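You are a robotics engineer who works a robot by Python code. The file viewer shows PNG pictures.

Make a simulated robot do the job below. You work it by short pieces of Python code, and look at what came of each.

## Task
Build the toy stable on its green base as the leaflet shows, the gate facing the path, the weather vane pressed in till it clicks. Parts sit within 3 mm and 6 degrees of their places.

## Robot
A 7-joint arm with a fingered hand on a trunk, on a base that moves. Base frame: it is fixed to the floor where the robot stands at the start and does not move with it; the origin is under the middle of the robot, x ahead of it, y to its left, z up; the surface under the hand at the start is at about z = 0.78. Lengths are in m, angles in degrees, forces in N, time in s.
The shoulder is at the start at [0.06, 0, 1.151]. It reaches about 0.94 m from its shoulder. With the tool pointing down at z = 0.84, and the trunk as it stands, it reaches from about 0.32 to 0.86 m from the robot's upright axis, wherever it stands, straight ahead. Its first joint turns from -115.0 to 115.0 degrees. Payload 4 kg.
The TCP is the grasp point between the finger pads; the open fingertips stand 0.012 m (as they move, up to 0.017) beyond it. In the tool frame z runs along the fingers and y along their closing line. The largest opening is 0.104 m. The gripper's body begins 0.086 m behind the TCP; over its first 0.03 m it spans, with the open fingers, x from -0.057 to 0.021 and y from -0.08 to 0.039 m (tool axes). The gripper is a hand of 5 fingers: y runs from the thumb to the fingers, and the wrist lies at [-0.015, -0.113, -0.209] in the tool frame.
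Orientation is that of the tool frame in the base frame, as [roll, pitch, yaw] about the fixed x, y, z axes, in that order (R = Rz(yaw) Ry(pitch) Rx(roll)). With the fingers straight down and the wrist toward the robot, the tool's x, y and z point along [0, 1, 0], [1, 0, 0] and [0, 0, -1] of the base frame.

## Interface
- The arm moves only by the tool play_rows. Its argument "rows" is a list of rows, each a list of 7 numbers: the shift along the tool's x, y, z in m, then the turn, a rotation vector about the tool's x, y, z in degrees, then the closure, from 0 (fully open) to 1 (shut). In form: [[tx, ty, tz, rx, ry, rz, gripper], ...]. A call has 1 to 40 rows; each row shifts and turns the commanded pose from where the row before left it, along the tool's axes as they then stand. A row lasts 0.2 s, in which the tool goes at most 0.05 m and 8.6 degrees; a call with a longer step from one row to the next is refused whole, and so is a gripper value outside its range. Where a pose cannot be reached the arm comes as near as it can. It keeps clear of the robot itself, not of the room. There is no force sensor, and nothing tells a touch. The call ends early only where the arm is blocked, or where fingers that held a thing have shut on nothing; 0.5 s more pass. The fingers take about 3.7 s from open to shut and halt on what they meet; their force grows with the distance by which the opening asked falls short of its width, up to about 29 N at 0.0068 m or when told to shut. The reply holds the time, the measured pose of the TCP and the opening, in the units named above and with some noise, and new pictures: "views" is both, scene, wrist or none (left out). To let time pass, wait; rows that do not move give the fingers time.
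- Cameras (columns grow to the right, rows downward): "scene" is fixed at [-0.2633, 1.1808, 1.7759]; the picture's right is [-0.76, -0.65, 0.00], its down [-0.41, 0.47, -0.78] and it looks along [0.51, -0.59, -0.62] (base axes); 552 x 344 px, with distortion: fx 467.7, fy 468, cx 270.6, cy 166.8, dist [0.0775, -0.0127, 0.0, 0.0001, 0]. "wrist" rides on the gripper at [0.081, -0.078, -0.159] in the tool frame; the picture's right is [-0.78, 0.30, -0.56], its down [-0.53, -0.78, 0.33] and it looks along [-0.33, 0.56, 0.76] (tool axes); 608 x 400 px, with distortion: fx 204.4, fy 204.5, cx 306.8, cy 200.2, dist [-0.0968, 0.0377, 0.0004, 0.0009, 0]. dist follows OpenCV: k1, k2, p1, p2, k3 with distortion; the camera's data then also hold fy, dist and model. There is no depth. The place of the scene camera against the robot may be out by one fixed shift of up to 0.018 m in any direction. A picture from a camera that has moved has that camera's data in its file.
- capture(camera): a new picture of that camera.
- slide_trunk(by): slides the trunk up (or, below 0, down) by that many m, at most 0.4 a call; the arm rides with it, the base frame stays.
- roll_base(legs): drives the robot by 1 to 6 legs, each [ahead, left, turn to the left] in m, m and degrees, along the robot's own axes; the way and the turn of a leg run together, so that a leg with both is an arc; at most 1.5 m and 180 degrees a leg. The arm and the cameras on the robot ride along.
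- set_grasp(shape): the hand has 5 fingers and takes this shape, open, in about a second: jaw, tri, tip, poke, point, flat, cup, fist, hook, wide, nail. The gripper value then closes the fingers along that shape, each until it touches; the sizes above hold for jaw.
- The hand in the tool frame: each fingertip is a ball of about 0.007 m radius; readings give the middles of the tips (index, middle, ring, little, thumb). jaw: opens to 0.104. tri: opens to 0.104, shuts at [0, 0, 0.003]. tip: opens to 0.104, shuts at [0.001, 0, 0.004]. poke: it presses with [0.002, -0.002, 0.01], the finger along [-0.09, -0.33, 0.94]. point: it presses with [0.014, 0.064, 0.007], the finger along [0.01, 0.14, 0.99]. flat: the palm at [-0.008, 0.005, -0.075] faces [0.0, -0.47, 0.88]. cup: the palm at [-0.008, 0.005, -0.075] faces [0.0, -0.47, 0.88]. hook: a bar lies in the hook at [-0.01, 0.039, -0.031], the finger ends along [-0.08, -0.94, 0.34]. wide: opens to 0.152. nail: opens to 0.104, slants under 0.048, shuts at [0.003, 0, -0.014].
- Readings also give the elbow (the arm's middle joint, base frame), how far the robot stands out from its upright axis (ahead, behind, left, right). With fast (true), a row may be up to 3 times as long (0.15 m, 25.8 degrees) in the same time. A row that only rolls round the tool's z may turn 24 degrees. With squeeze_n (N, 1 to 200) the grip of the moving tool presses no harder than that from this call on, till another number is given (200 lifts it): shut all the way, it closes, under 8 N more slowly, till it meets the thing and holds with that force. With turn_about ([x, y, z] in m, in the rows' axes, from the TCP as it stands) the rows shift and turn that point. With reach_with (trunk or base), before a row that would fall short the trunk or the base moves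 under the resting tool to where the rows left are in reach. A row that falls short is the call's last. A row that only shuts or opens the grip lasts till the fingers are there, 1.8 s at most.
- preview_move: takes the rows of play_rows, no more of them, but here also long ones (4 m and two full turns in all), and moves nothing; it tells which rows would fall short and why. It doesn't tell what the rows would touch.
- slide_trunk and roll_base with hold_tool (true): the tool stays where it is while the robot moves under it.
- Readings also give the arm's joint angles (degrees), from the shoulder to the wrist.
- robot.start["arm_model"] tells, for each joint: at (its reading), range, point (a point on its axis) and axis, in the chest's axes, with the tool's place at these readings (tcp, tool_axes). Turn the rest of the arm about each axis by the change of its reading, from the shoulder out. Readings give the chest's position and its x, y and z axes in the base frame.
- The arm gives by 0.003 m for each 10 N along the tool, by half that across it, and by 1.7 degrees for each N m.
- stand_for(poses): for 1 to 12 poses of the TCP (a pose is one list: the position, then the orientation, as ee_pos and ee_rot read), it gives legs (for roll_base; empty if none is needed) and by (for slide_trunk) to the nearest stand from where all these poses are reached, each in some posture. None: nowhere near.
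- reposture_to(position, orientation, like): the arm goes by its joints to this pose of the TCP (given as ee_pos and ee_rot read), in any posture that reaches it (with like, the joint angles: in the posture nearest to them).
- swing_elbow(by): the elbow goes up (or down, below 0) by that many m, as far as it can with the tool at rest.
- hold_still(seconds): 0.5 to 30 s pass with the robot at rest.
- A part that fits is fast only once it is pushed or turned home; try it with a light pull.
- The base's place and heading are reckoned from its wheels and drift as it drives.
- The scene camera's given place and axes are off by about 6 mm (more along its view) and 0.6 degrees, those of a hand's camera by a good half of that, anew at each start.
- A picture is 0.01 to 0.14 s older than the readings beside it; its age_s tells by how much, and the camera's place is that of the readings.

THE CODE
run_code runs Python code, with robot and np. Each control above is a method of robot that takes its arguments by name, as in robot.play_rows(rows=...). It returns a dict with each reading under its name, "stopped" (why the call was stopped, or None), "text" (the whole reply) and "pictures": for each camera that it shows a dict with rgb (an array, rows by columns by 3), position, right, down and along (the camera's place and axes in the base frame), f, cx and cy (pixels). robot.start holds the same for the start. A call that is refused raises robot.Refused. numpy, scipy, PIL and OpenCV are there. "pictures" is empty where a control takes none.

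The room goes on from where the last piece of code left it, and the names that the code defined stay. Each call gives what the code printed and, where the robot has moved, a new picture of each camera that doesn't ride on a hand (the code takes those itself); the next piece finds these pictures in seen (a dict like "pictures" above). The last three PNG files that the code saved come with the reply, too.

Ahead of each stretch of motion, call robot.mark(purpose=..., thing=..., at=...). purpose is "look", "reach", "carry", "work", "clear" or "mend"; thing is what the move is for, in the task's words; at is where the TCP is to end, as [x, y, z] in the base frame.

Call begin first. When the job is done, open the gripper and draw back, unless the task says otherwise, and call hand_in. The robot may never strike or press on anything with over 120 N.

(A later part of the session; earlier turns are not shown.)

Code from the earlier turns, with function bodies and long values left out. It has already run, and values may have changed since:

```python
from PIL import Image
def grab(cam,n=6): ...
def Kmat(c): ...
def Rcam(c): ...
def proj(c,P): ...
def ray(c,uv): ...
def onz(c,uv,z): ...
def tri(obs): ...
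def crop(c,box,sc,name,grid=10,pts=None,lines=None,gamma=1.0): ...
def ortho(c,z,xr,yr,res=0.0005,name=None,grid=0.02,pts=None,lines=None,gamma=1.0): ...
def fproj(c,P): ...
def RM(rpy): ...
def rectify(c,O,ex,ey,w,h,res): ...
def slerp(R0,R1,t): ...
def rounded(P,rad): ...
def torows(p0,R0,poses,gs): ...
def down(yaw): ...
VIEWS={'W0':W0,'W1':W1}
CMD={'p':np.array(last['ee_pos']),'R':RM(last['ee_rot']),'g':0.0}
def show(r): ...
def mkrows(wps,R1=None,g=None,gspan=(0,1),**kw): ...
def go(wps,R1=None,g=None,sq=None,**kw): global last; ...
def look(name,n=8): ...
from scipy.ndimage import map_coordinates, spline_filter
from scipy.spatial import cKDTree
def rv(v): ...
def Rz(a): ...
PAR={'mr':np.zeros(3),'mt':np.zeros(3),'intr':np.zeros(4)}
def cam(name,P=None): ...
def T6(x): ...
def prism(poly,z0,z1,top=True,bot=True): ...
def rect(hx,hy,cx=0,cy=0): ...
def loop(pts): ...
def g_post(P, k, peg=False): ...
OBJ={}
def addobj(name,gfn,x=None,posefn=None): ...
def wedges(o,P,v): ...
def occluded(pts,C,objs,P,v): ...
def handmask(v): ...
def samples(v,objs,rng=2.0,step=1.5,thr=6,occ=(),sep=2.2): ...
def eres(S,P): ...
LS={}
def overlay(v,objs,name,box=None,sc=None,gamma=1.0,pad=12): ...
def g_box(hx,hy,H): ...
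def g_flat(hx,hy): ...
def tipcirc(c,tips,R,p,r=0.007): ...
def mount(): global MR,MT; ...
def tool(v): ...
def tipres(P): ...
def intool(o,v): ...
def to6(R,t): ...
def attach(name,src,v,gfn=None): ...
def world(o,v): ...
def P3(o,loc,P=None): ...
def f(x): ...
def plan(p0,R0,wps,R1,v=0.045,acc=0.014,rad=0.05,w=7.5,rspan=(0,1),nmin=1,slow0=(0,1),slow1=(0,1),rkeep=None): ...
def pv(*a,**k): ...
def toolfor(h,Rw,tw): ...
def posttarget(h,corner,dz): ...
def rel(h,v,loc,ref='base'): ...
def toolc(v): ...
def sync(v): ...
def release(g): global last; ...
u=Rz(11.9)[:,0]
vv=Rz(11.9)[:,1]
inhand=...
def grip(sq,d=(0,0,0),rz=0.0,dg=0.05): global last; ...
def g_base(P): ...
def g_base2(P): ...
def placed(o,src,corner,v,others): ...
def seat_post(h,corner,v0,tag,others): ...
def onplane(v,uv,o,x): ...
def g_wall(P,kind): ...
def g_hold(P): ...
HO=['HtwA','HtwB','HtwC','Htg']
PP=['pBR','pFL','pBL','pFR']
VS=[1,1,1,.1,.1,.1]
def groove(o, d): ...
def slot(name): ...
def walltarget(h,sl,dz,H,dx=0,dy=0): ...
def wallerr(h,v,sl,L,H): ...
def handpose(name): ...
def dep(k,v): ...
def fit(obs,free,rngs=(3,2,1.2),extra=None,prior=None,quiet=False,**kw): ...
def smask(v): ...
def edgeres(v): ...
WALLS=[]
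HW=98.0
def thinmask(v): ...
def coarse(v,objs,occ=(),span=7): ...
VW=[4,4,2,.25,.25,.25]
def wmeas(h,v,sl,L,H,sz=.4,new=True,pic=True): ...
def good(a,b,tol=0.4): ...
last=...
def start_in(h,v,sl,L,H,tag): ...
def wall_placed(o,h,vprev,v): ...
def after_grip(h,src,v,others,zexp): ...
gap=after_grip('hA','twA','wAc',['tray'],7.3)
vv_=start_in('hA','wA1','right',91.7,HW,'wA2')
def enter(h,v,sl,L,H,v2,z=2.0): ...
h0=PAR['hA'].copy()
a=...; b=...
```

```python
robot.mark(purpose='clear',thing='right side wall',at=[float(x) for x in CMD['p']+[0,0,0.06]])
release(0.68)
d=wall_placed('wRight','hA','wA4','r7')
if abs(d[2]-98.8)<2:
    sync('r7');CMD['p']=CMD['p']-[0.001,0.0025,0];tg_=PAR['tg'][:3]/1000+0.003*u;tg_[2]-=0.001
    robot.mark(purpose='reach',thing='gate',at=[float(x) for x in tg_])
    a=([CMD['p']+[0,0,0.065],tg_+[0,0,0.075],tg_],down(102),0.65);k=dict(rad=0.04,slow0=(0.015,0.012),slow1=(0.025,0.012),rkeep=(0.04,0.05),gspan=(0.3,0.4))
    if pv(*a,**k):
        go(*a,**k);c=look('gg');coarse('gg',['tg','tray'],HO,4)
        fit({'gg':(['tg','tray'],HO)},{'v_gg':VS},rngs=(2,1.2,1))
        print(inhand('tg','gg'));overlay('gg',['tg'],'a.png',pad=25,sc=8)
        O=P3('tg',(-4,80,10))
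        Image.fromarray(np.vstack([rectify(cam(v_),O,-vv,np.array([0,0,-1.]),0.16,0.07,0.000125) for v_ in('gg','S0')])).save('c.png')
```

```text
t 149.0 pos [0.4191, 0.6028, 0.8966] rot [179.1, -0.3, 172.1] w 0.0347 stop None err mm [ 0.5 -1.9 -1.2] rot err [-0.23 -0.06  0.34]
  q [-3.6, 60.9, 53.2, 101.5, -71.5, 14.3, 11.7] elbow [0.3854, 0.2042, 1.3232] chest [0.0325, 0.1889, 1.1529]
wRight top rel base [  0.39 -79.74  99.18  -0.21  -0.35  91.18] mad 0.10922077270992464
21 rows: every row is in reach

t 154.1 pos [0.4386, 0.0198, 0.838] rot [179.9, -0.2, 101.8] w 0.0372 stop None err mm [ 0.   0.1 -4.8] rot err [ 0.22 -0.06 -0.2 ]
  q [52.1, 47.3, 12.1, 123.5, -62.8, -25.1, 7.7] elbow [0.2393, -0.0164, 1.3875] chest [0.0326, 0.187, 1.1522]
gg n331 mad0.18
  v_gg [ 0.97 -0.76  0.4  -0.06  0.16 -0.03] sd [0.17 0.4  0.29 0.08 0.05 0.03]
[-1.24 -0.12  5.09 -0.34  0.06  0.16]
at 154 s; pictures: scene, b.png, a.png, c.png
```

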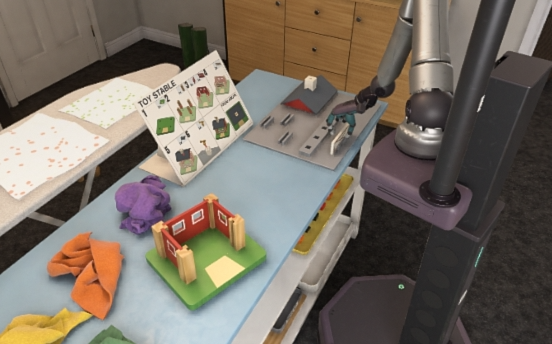

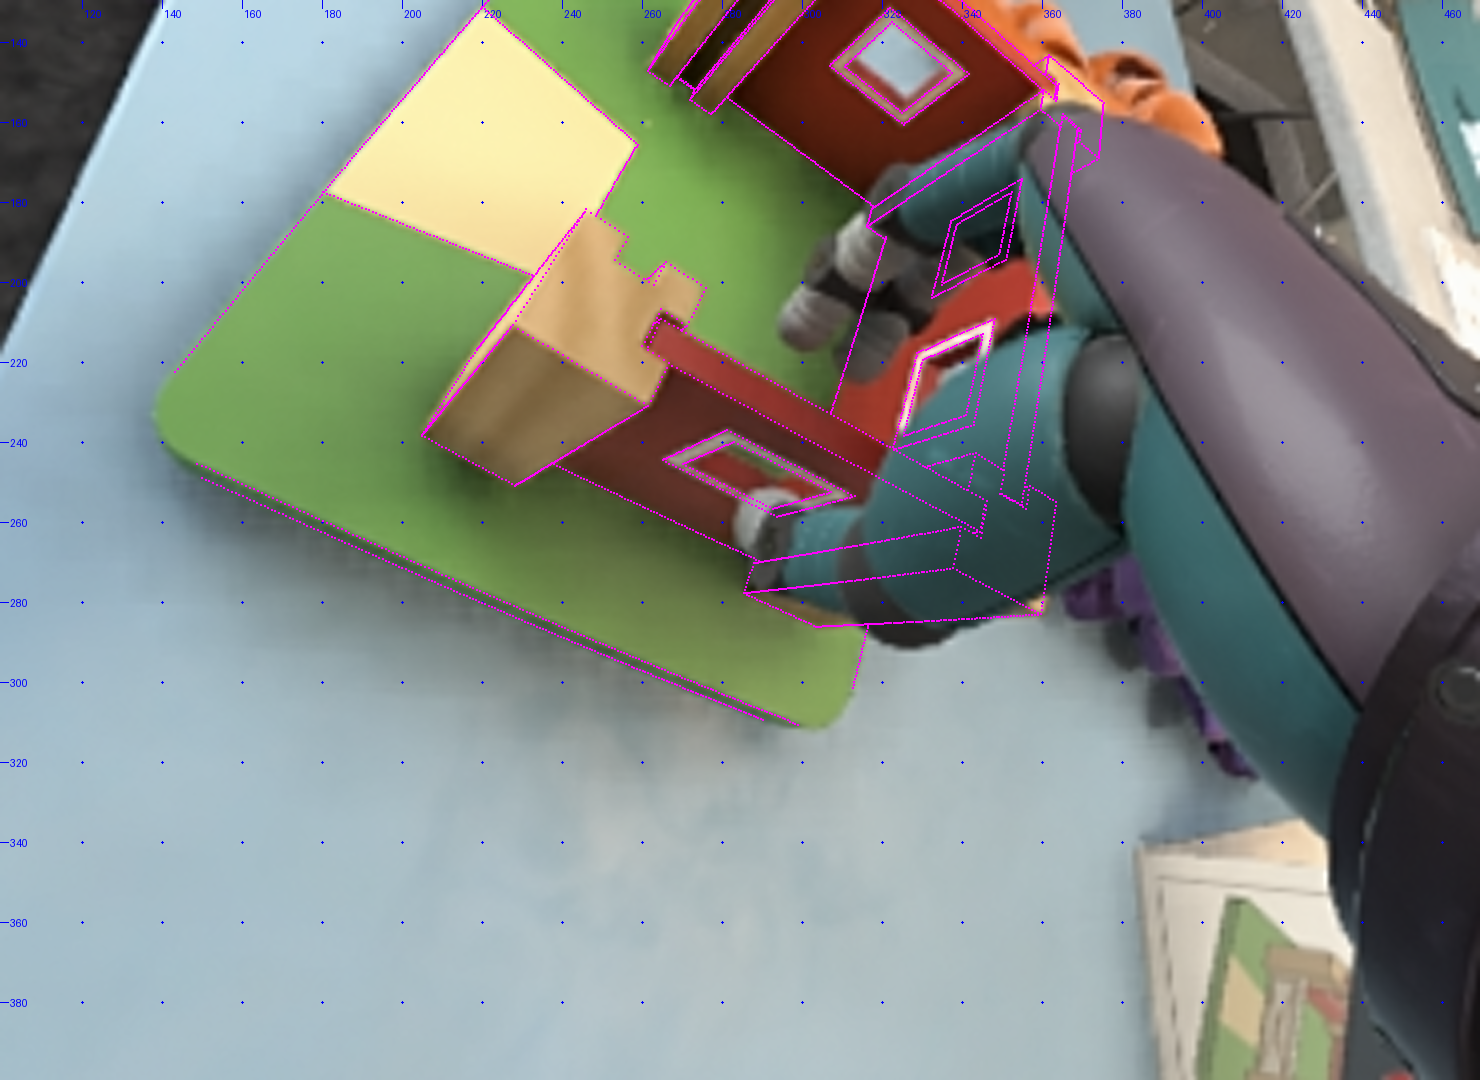

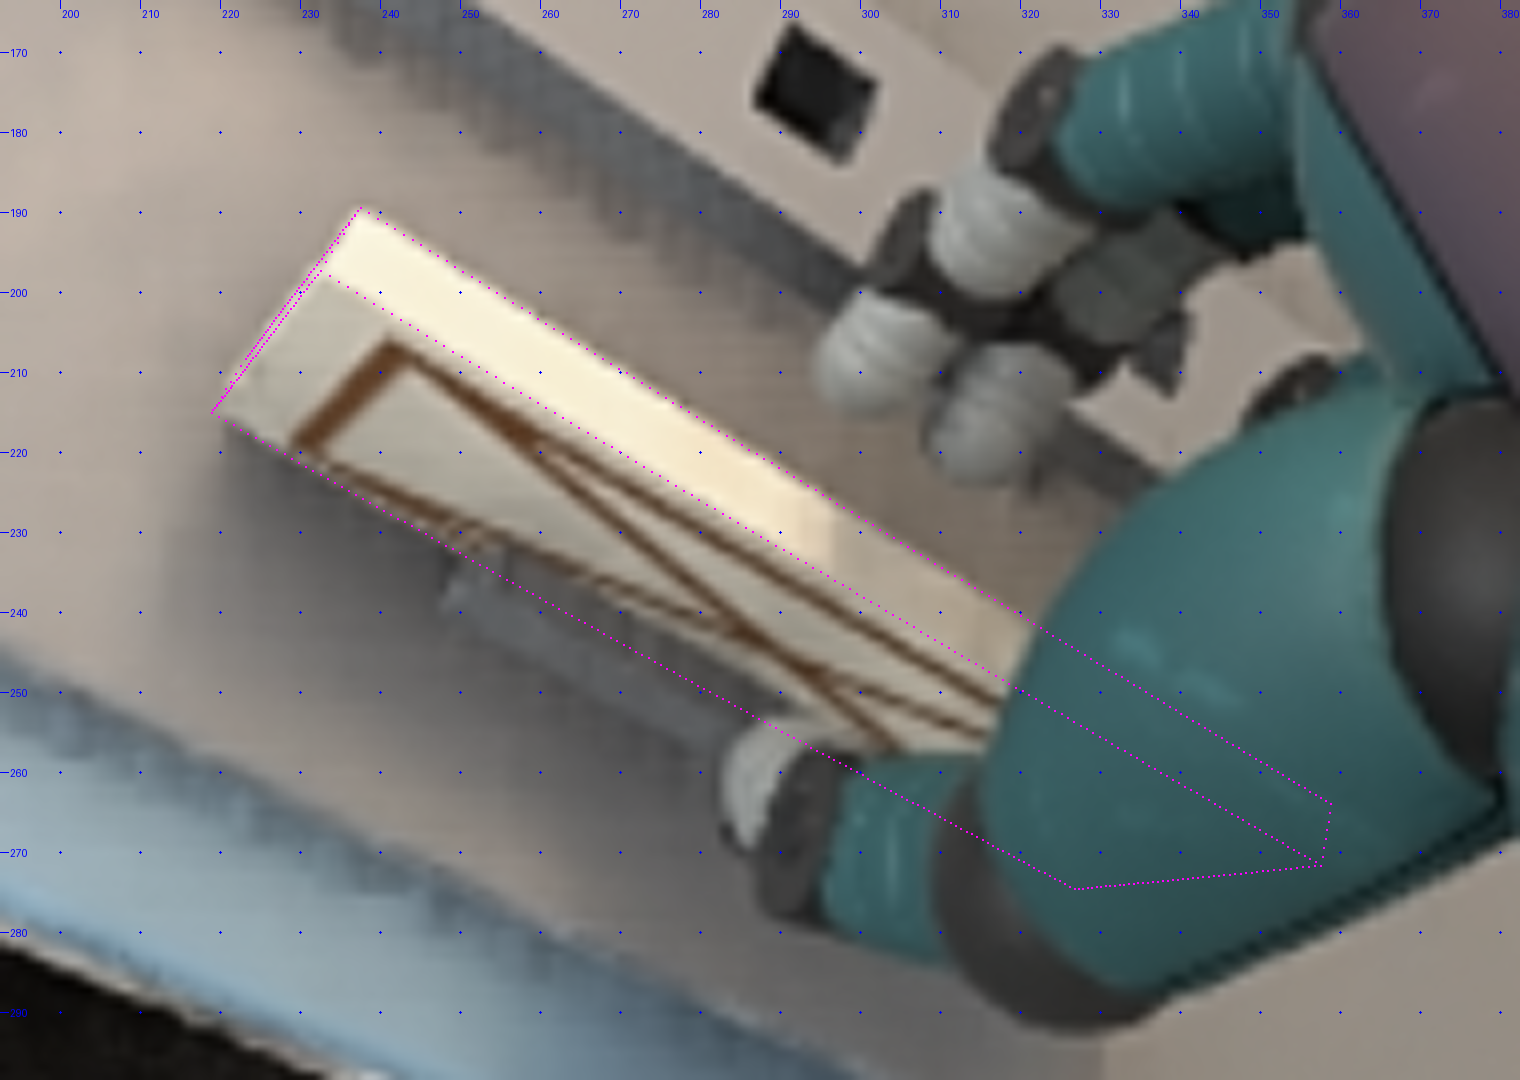

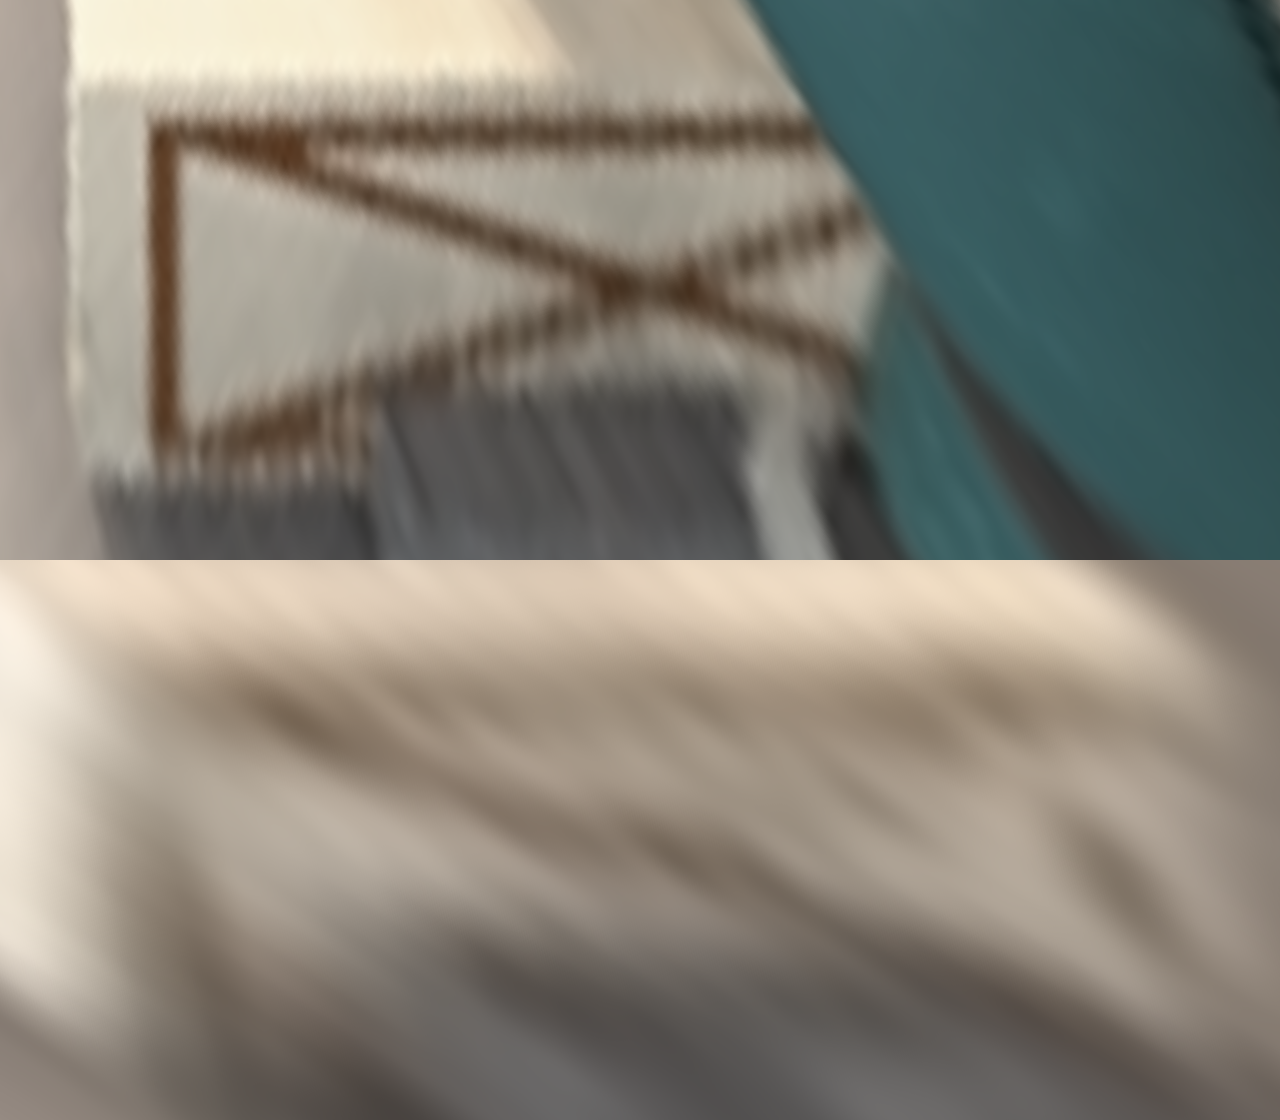

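```python
PAR['brace']=np.array([61.2,57.5,-4.6,-8.6,0.3])
def g_gate(P):
    t,L,H=P['gate'];E,B=g_box(t/2,L/2,H);yo,yi,z0,z1,pr=P['brace'];X=[]
    for s in(-1,1):
        x=s*(t/2+pr)
        for sy in(-1,1):
            X+=[[(x,sy*yo,-6),(x,sy*yo,-44)],[(x,sy*yi,-13),(x,sy*yi,-37)]]
    return np.concatenate([E,np.array(X)*1e-3]),B
OBJ['tg']=(g_gate,OBJ['tg'][1])
fit({'gg':(['tg','tray'],HO)},{'v_gg':VS,'brace':[1,1,0,0,0]},rngs=(1.2,1))
sync('gg');r=grip(14,(0.002,0.0017,0.002),dg=0.03)
gap=after_grip('hG','tg','gc',['tray'],7.1);print(gap)
if gap>0.016:
    sync('gc');PAR['hG'][4:]=[0,0];R,p=walltarget('hG','front',8,50);print(p)
    robot.mark(purpose='carry',thing='gate into the grooves of the front posts, facing the path',at=[float(x) for x in p-[0,0,0.108]])
    a=([CMD['p']+[0,0,0.08],[0.39,0.42,0.995],[p[0],p[1],0.995],p],R);k=dict(rad=[0.055,0.07,0.025],slow0=(0.02,0.01),slow1=(0.015,0.01),rkeep=(0.05,0.04),v=0.04,acc=0.012)
    if pv(*a,**k):
        r=go(*a,sq=200,**k);print(r['fingertips'])
        wmeas('hG','g1','front',141.7,50,sz=.7)
        overlay('g1',['hG','base']+PP+WALLS,'a.png',box=(150,100,410,340),sc=6);overlay('Sg1',['hG','base']+PP+WALLS,'c.png')
```

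```text
gg n347 mad0.12
  v_gg [ 0.98 -0.83  0.42 -0.06  0.16 -0.03] sd [0.16 0.38 0.29 0.08 0.05 0.03]
  brace [61.58 57.93 -4.6  -8.6   0.3 ] sd [0.26 0.29]
t 156.5 pos [0.4395, 0.0222, 0.8364] rot [179.9, -0.2, 101.7] w 0.0038 stop None err mm [ 1.4  0.5 -0.3] rot err [ 0.13 -0.13 -0.07]
  q [51.3, 47.6, 11.9, 123.4, -61.6, -25.2, 7.0] elbow [0.2433, -0.0143, 1.3883] chest [0.0326, 0.1869, 1.1522]
  tips [[0.0091, 0.0068, 0.0042], [-0.0086, 0.0078, 0.0035], [0.0002, -0.0103, 0.0034]]
gc n337 mad0.19
  v_gc [ 0.05  0.05  0.49  0.05 -0.04  0.  ] sd [0.24 0.41 0.61 0.08 0.08 0.03]
  hG [-1.27 -2.67  7.21 -0.87  1.61  0.36] sd [0.22 0.18 0.46 0.37 0.25 0.17]
0.017599999999999998
[0.3754 0.6901 0.9588]
25 rows: every row is in reach

t 162.6 pos [0.3755, 0.6894, 0.9619] rot [-179.9, -1.1, 83.6] w 0.0016 stop None err mm [ 0.1 -0.7  3.1] rot err [0.24 0.07 0.23]
  q [-64.9, 46.1, 9.2, 83.5, 124.4, -55.3, -67.1] elbow [0.1876, 0.415, 1.3935] chest [0.0321, 0.1892, 1.1517]
[[0.0087, 0.0072, 0.0047], [-0.0092, 0.0072, 0.0028], [-0.0244, -0.0045, -0.0655], [-0.037, -0.0054, -0.07], [-0.0002, -0.0095, 0.0012]]
  hG [-0.31 -2.85  6.68 -2.86  1.02 -0.01] v [-0.44 -0.18 -0.99 -0.02 -0.08 -0.23] tool err [-0.21  0.32  2.14] g1 n759 mad0.11 Sg1 n479 mad0.10
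  ends across: -0.22 -0.02  along -1.52  heights 7.3 11.9  tilt [-1.86  0.96  0.06]
at 163 s; pictures: scene, b.png, a.png, c.png
```

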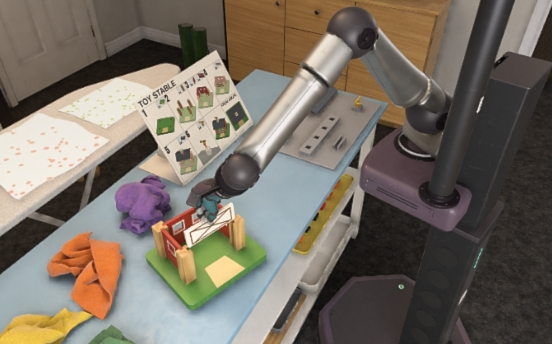

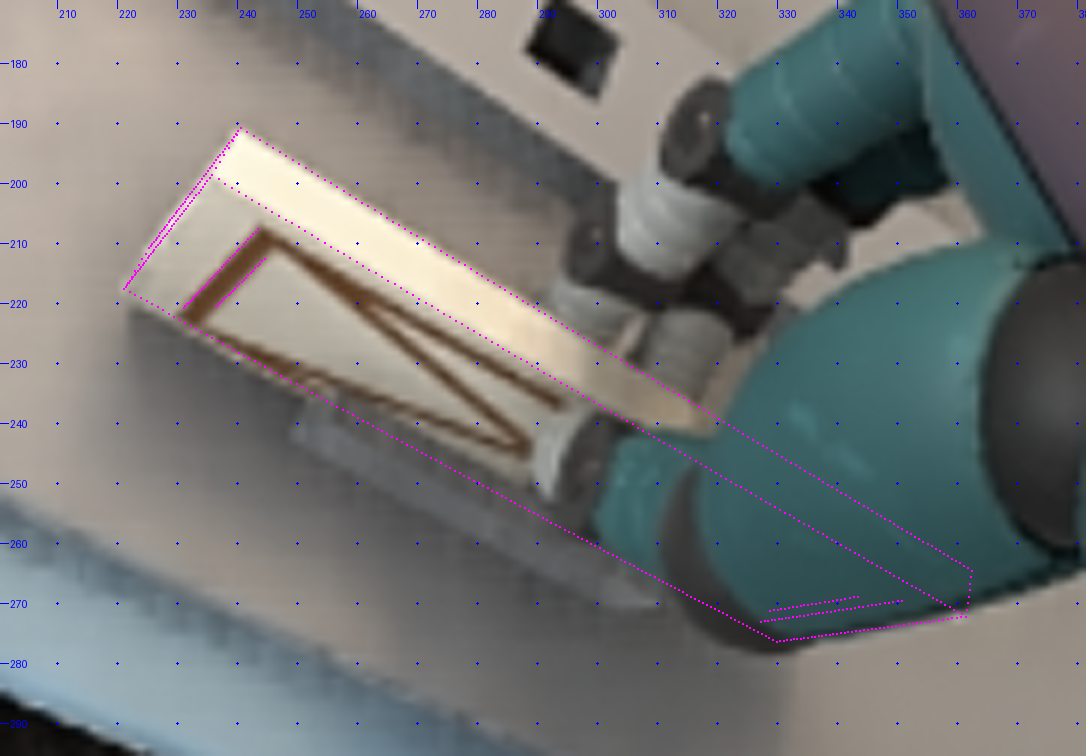

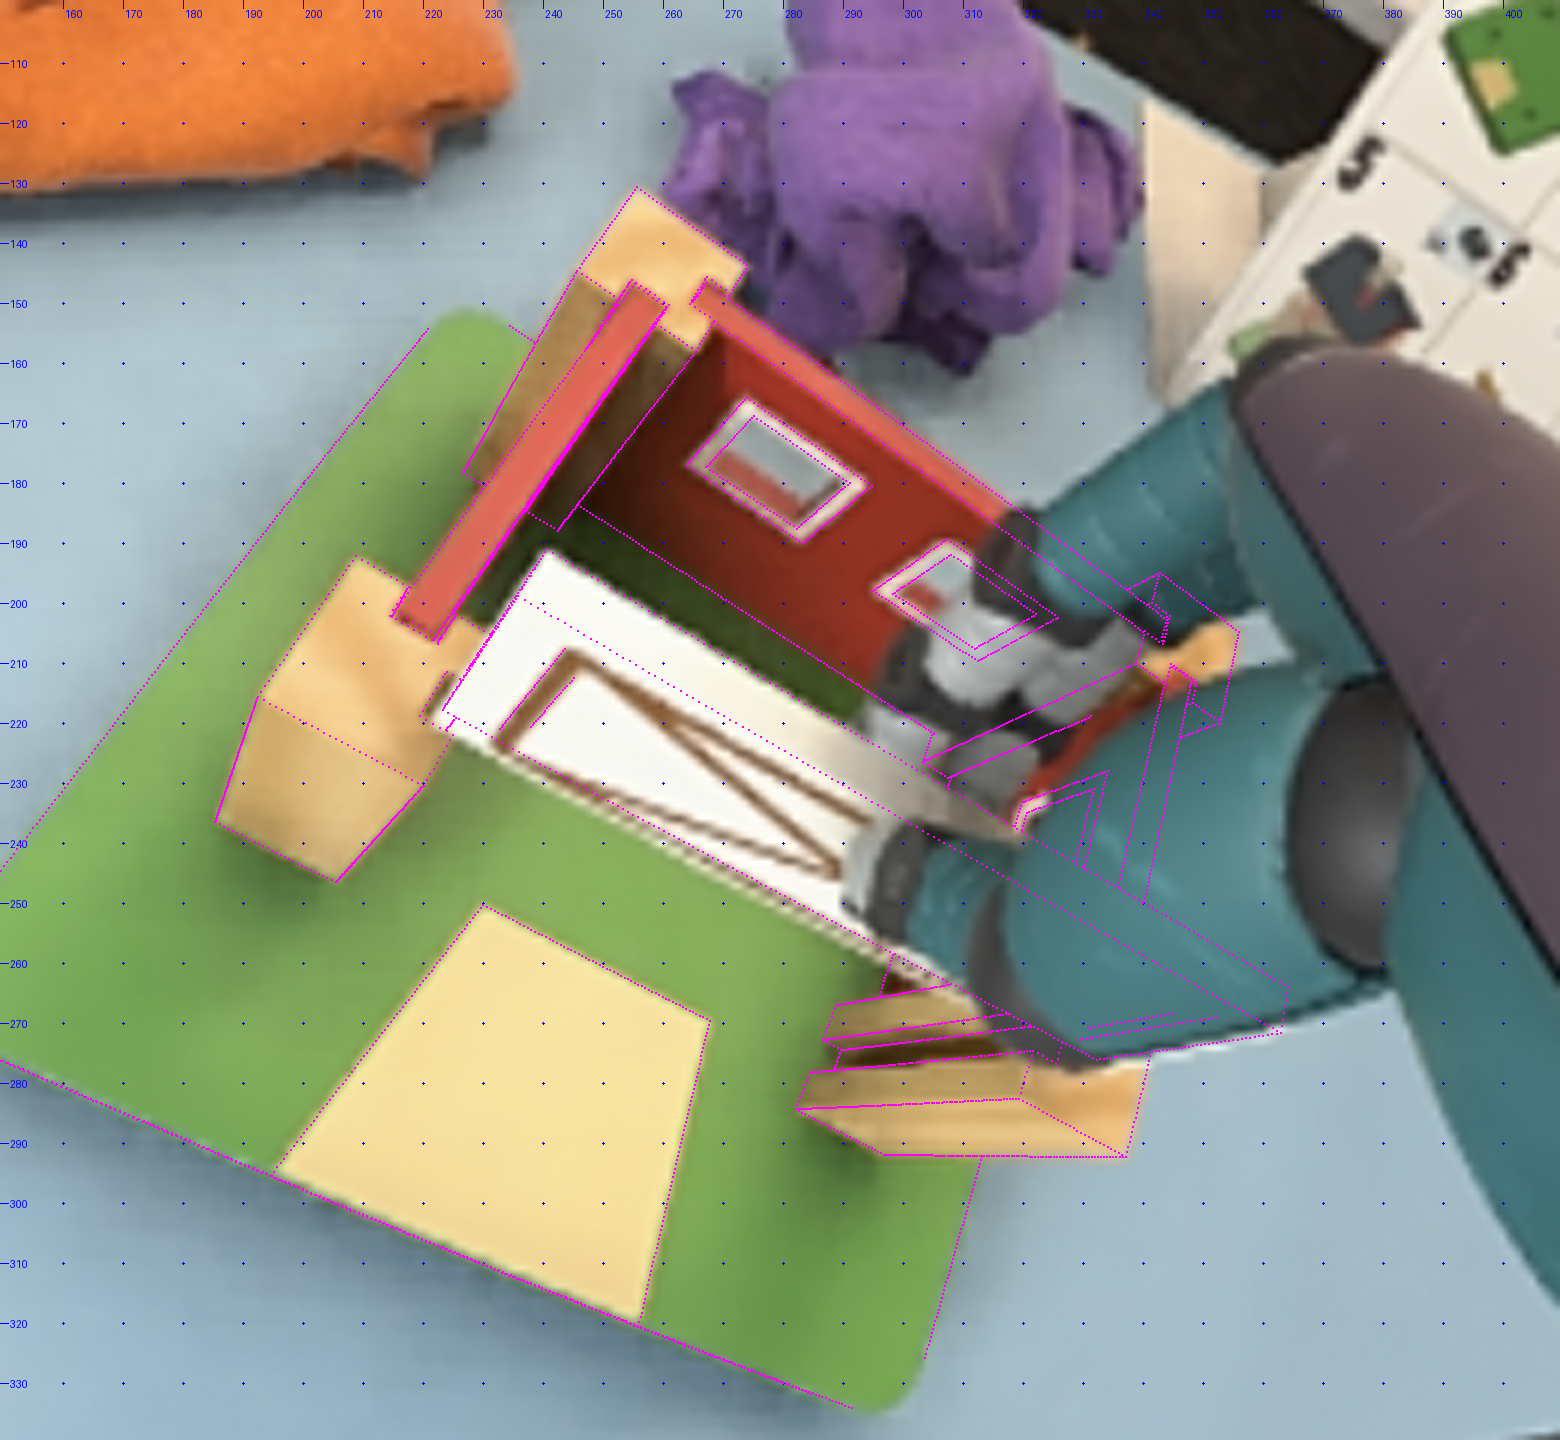

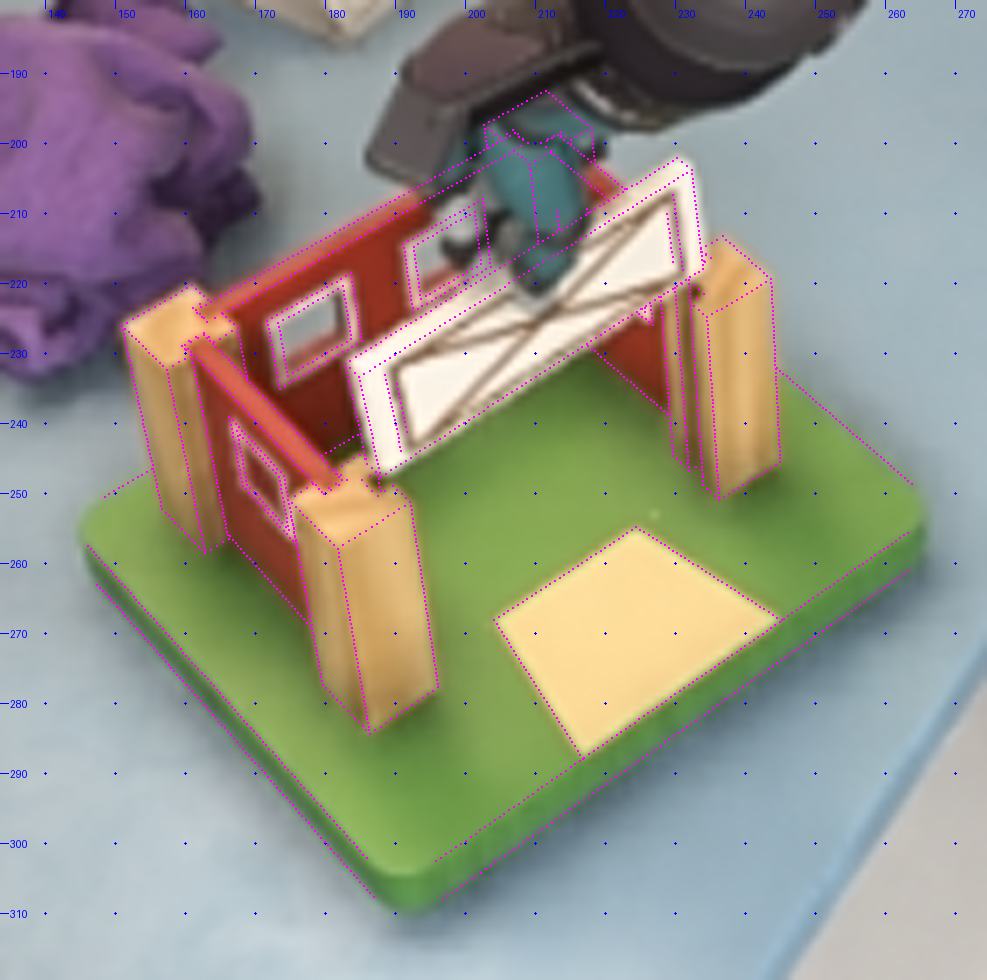

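```python
CH={}
def samples(v,objs,rng=2.0,step=1.5,thr=6,occ=(),sep=2.2):
    c=cam(v)
    if 'coef' not in VIEWS[v]:VIEWS[v]['coef']=[spline_filter(c['rgb'][...,k]) for k in range(3)]
    co=VIEWS[v]['coef'];m=handmask(v);hh,ww=m.shape
    O=[];EI=[];TT=[];PT=[];DD=[]
    for oi,o in enumerate(list(objs)+list(occ)):
        for ei,(a,b) in enumerate(wedges(o,PAR,v)):
            if min((a-c['position'])@c['along'],(b-c['position'])@c['along'])<0.01:n=100
            else:
                uv=fproj(c,[a,b]);L=np.linalg.norm(uv[1]-uv[0])
                if L<3.5:continue
                n=int(min(L/step,100))
            for t in (np.arange(n)+.5)/n:O.append(oi);EI.append(ei);TT.append(t);PT.append(a+(b-a)*t);DD.append((b-a)/np.linalg.norm(b-a))
    if not O:return None
    O,EI,TT,PT,DD=map(np.array,(O,EI,TT,PT,DD))
    uv=fproj(c,PT);dd=PT-c['position']
    ok=~occluded(PT,c['position'],list(objs)+list(occ),PAR,v)&(uv[:,0]>4)&(uv[:,0]<ww-5)&(uv[:,1]>4)&(uv[:,1]<hh-5)&(dd@c['along']>0.3*np.linalg.norm(dd,axis=1))
    O,EI,TT,PT,DD,uv=[x[ok] for x in(O,EI,TT,PT,DD,uv)]
    if not len(O):return None
    ok=(m[uv[:,1].round().astype(int),uv[:,0].round().astype(int)]==0);vis=uv[ok]
    ok&=O<len(objs);key=O*1000+EI
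    for i,nb in enumerate(cKDTree(uv).query_ball_point(uv,sep)):
        if (key[nb]!=key[i]).any():ok[i]=False
    O,EI,TT,PT,DD,uv=[x[ok] for x in(O,EI,TT,PT,DD,uv)]
    if not len(O):return None
    tg=fproj(c,PT+DD*1e-4)-uv;tg/=np.linalg.norm(tg,axis=1)[:,None];nr=np.c_[-tg[:,1],tg[:,0]]
    s=np.arange(-rng-.5,rng+.51,0.1)
    G=uv[:,None,None]+nr[:,None,None]*s[None,:,None,None]+tg[:,None,None]*np.array([-.7,0,.7])[None,None,:,None]
    pr=np.stack([map_coordinates(k,[G[...,1],G[...,0]],prefilter=False,mode='nearest').mean(2) for k in co],-1)
    dg=pr[:,10:]-pr[:,:-10];g=np.linalg.norm(dg,axis=2);ss=s[5:-5]
    for (o,e),w in CH.items():
        if o in objs:k=(O==list(objs).index(o))&(EI==e);g[k]=np.abs(dg[k]@w)*1.5
    pk=np.zeros_like(g);pk[:,1:-1]=g[:,1:-1]*((g[:,1:-1]>=g[:,:-2])&(g[:,1:-1]>=g[:,2:]))
    j=(pk*np.exp(-0.5*(ss/rng)**2)).argmax(1);gm=pk[np.arange(len(j)),j];ok=gm>thr
    return dict(v=v,objs=list(objs),O=O[ok],EI=EI[ok],TT=TT[ok],n=nr[ok],m=(uv+nr*ss[j][:,None])[ok],w=np.clip(gm[ok]/30,0.3,1),vis=vis)
wh,brn,gr=np.array([250,250,245.]),np.array([140,105,65.]),np.array([125,165,85.])
e=(wh-brn)/np.linalg.norm(wh-brn);w_=(gr-wh)-((gr-wh)@e)*e;w_/=np.linalg.norm(w_);CH[('hG',4)]=w_;CH[('wGate',4)]=w_
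def profile(v,o,e,t0=.1,t1=.6,rng=4):
    c=cam(v);a,b=wedges(o,PAR,v)[e];P=a+(b-a)*np.linspace(t0,t1,80)[:,None];uv=fproj(c,P);tg=np.gradient(uv,axis=0);tg/=np.linalg.norm(tg,axis=1)[:,None];nr=np.c_[-tg[:,1],tg[:,0]]
    s=np.arange(-rng,rng+.01,.5);G=uv[:,None]+nr[:,None]*s[None,:,None]
    return s,np.stack([map_coordinates(c['rgb'][...,k],[G[...,1],G[...,0]]).mean(0) for k in range(3)],-1)
PAR['hG'][4]=3.3
wmeas('hG','g1','front',141.7,50,new=False)
o2={'g1':(['base','hG']+PP+WALLS,()),'Sg1':(['base','hG']+PP+WALLS,()),'r7':(['base']+PP+WALLS,())}
f2={'v_g1':VW,'v_r7':VW,'v_S':[15,15,15,.7,.7,.7],'hG':[2,2,.5,1,3,3]}
for o in PP:f2[o]=[1,1,.3,.1,.1,1]
for o in WALLS:f2[o]=[1,1,1,.1,.5,.5]
fit(o2,f2,rngs=(1.5,1,1),quiet=True)
for n_ in('back','front','right','left'):print(n_,slot(n_),PAR['slot_'+n_])
wmeas('hG','g1','front',141.7,50,new=False)
s,pr=profile('g1','hG',4);print(np.c_[s,pr,pr@w_].round(1))
```

```text
hG [-0.07 -2.76  6.72 -2.01  4.69  0.62] v [ 0.12 -0.29 -0.68  0.    0.04 -0.23] tool err [0.03 0.27 2.28] g1 n761 mad0.10 Sg1 n472 mad0.10
  ends across: -3.88 -1.98  along -0.71  heights 8.8 11.1  tilt [-1.    4.75  0.73]
back 142.4069325597422 [482.9501 674.1677 907.9633   0.       0.      -6.9538]
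front 143.2753224236237 [373.6996 687.1871 907.9633   0.       0.      -6.6034]
right 92.82845268299563 [418.7876 601.21   907.9633   0.       0.      83.5787]
left 93.34495432833897 [437.5869 759.9957 907.9633   0.       0.      82.7299]
  hG [-0.05 -2.83  6.61 -1.87  4.73  0.62] v [-0.05 -0.83 -0.65  0.09  0.02 -0.2 ] tool err [-0.04 -0.    2.22] g1 n758 mad0.10 Sg1 n473 mad0.10
  ends across: -3.86 -1.99  along -0.55  heights 8.9 10.7  tilt [-0.78  4.77  0.73]
[[ -4.  231.6 222.4 209.5 -29.1]
 [ -3.5 230.  218.  202.9 -30. ]
 [ -3.  213.7 198.4 180.2 -29.3]
 [ -2.5 186.8 169.7 148.  -26.6]
 [ -2.  169.8 153.8 128.4 -23.4]
 [ -1.5 177.  165.3 135.3 -21. ]
 [ -1.  194.8 190.2 154.2 -18.1]
 [ -0.5 197.3 201.6 158.2 -12.1]
 [  0.  177.7 191.2 139.3  -3.3]
 [  0.5 151.9 173.4 113.3   5.5]
 [  1.  135.8 163.4  96.1  12. ]
 [  1.5 130.8 162.3  89.8  15.6]
 [  2.  130.8 164.4  88.7  17.4]
 [  2.5 131.6 166.2  88.8  18.2]
 [  3.  132.1 167.2  89.   18.5]
 [  3.5 132.5 167.7  89.2  18.6]
 [  4.  132.7 168.   89.4  18.6]]
at 163 s; pictures: a.png
```

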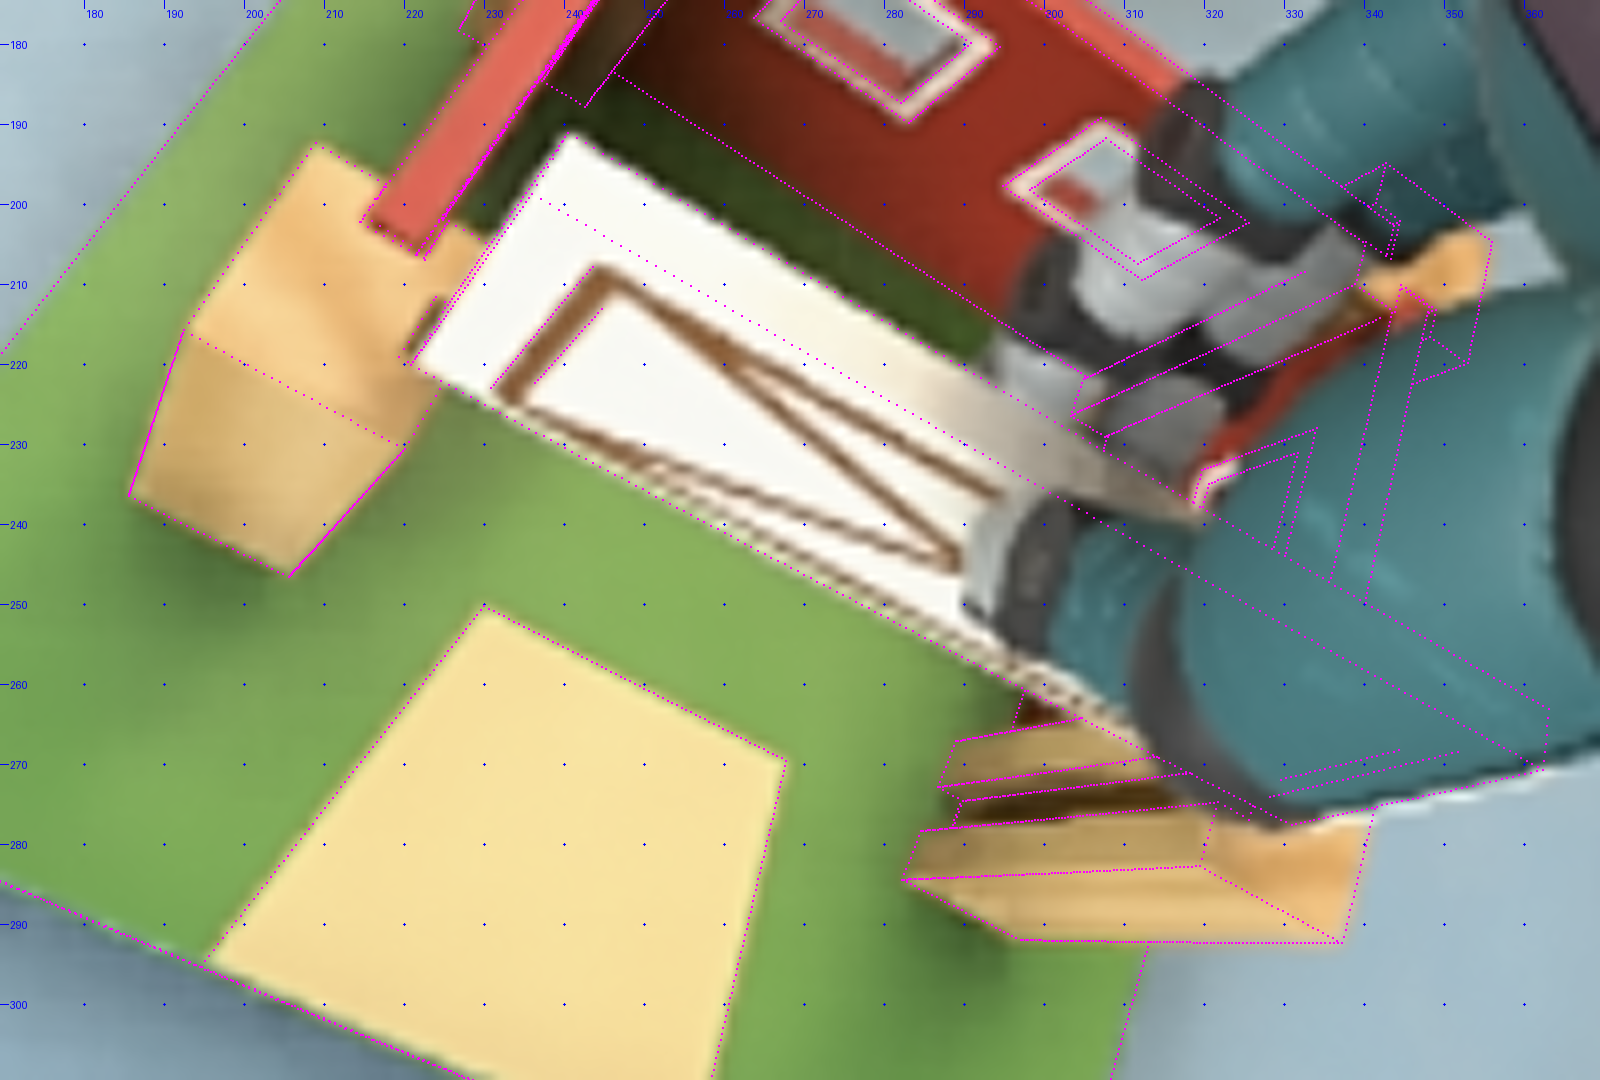

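```python
for v_ in('g1','Sg1'):
    S=LS[v_];r=eres(S,PAR)
    for e in np.unique(S['EI'][S['O']==1]):
        k=(S['O']==1)&(S['EI']==e);print(v_,e,list(zip(S['TT'][k].round(2).tolist(),r[k].round(1).tolist()))[::2])
for t0,t1 in((.1,.3),(.45,.65),(.75,.95)):
    s,pr=profile('g1','hG',8,t0,t1,3);print(np.c_[s,pr].round(1).T)
s,pr=profile('g1','hG',2,.05,.45,3);print(np.c_[s,pr].round(1).T)
s,pr=profile('g1','hG',0,.2,.8,3);print(np.c_[s,pr].round(1).T)
overlay('Sg1',['hG'],'a.png',sc=18,pad=6)
```

```text
g1 3 [(0.2, 0.4), (0.22, 0.0), (0.24, 0.1), (0.26, 0.1), (0.28, 0.5), (0.3, -0.2), (0.32, 0.4), (0.35, 0.0), (0.37, 0.0), (0.39, -0.1), (0.41, 0.1)]
g1 4 [(0.05, 0.4), (0.08, 0.2), (0.1, -0.0), (0.13, -0.1), (0.15, 0.1), (0.18, -0.0), (0.2, 0.2), (0.23, 0.1), (0.25, 0.1), (0.27, 0.2), (0.3, -0.0), (0.32, -0.0), (0.35, -0.2), (0.37, -0.1), (0.4, -0.2), (0.42, -0.1), (0.45, -0.0), (0.47, -0.1), (0.49, 0.1), (0.52, -0.0), (0.54, -0.0), (0.57, 0.1), (0.59, 0.0), (0.62, 0.0), (0.68, -0.4)]
g1 8 [(0.07, -0.3), (0.17, 0.2), (0.26, 0.1), (0.5, 0.0), (0.6, 0.3), (0.69, -0.2), (0.79, 0.4), (0.88, 0.1)]
g1 9 [(0.61, 0.2), (0.63, -0.3), (0.65, 0.1), (0.68, -0.0), (0.7, 0.2), (0.72, -0.0), (0.74, 0.1), (0.76, 0.2), (0.78, -0.0), (0.8, 0.1), (0.82, -0.1), (0.85, -0.1), (0.87, -0.0), (0.89, -0.1), (0.91, 0.1), (0.93, -0.1), (0.95, 0.0), (0.97, 0.0)]
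g1 14 [(0.04, -0.0), (0.19, -0.0), (0.35, 0.1), (0.5, 0.1), (0.65, -0.0), (0.81, 0.1), (0.96, 0.3)]
g1 15 [(0.06, -0.1), (0.31, -0.2), (0.56, -0.0), (0.81, -0.1)]
Sg1 3 [(0.26, 0.1), (0.93, 0.3)]
Sg1 4 [(0.04, 0.3), (0.1, 0.1), (0.15, -0.0), (0.21, -0.0), (0.26, 0.1), (0.32, -0.0), (0.38, -0.1), (0.43, -0.0), (0.49, -0.0), (0.54, 0.0)]
Sg1 8 [(0.45, -0.6), (0.65, -0.7)]
Sg1 9 [(0.01, -0.0), (0.85, -0.3), (0.9, -0.1)]
Sg1 12 [(0.07, 0.8)]
Sg1 14 [(0.07, 0.4)]
[[ -3.   -2.5  -2.   -1.5  -1.   -0.5   0.    0.5   1.    1.5   2.    2.5   3. ]
 [ 75.9  73.8  66.1  61.1  74.3 109.9 159.4 209.8 240.3 242.1 233.1 230.3 231.5]
 [118.7 113.3 101.   89.9  95.5 122.3 162.3 203.1 224.  216.4 199.7 191.8 190.1]
 [123.  117.  103.6  90.6  92.8 114.2 146.9 178.7 189.9 173.2 149.1 135.8 131.1]]
[[ -3.   -2.5  -2.   -1.5  -1.   -0.5   0.    0.5   1.    1.5   2.    2.5   3. ]
 [ 73.5  70.8  66.7  63.4  67.6  95.5 149.2 194.7 204.  190.7 177.4 169.6 166.1]
 [117.3 112.  104.3  96.5  95.9 119.2 169.2 212.4 221.3 209.  197.4 191.2 189. ]
 [121.7 115.9 107.5  98.9  97.3 119.8 169.5 213.3 223.6 213.4 204.  199.7 198.6]]
[[ -3.   -2.5  -2.   -1.5  -1.   -0.5   0.    0.5   1.    1.5   2.    2.5   3. ]
 [ 72.2  69.3  61.3  51.5  55.9  86.5 132.  170.3 189.4 190.2 180.3 170.6 167. ]
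 [116.  110.1  98.3  84.3  84.2 110.5 152.7 188.9 207.5 208.9 200.3 192.  189.4]
 [120.3 114.  101.5  86.5  85.4 110.9 152.7 189.3 209.1 212.6 206.2 199.9 198.8]]
[[ -3.   -2.5  -2.   -1.5  -1.   -0.5   0.    0.5   1.    1.5   2.    2.5   3. ]
 [219.3 218.8 217.5 213.8 209.6 211.1 221.7 236.3 247.3 251.7 251.7 250.7 249.7]
 [175.9 175.2 174.3 172.1 171.1 177.4 194.1 216.9 236.9 247.6 250.3 250.1 249.7]
 [115.  114.6 114.8 115.  118.1 130.5 154.9 186.4 215.  232.9 240.6 243.2 244.1]]
[[ -3.   -2.5  -2.   -1.5  -1.   -0.5   0.    0.5   1.    1.5   2.    2.5   3. ]
 [250.4 250.6 251.  251.4 248.8 234.4 199.1 143.8  86.3  51.1  42.6  45.7  48.9]
 [250.7 250.9 251.4 251.9 249.5 235.4 200.6 145.9  89.3  55.   47.6  51.6  55.5]
 [243.7 244.3 245.1 246.  242.6 225.5 187.1 129.6  70.4  33.8  24.2  26.8  29.8]]
at 163 s; pictures: a.png
```

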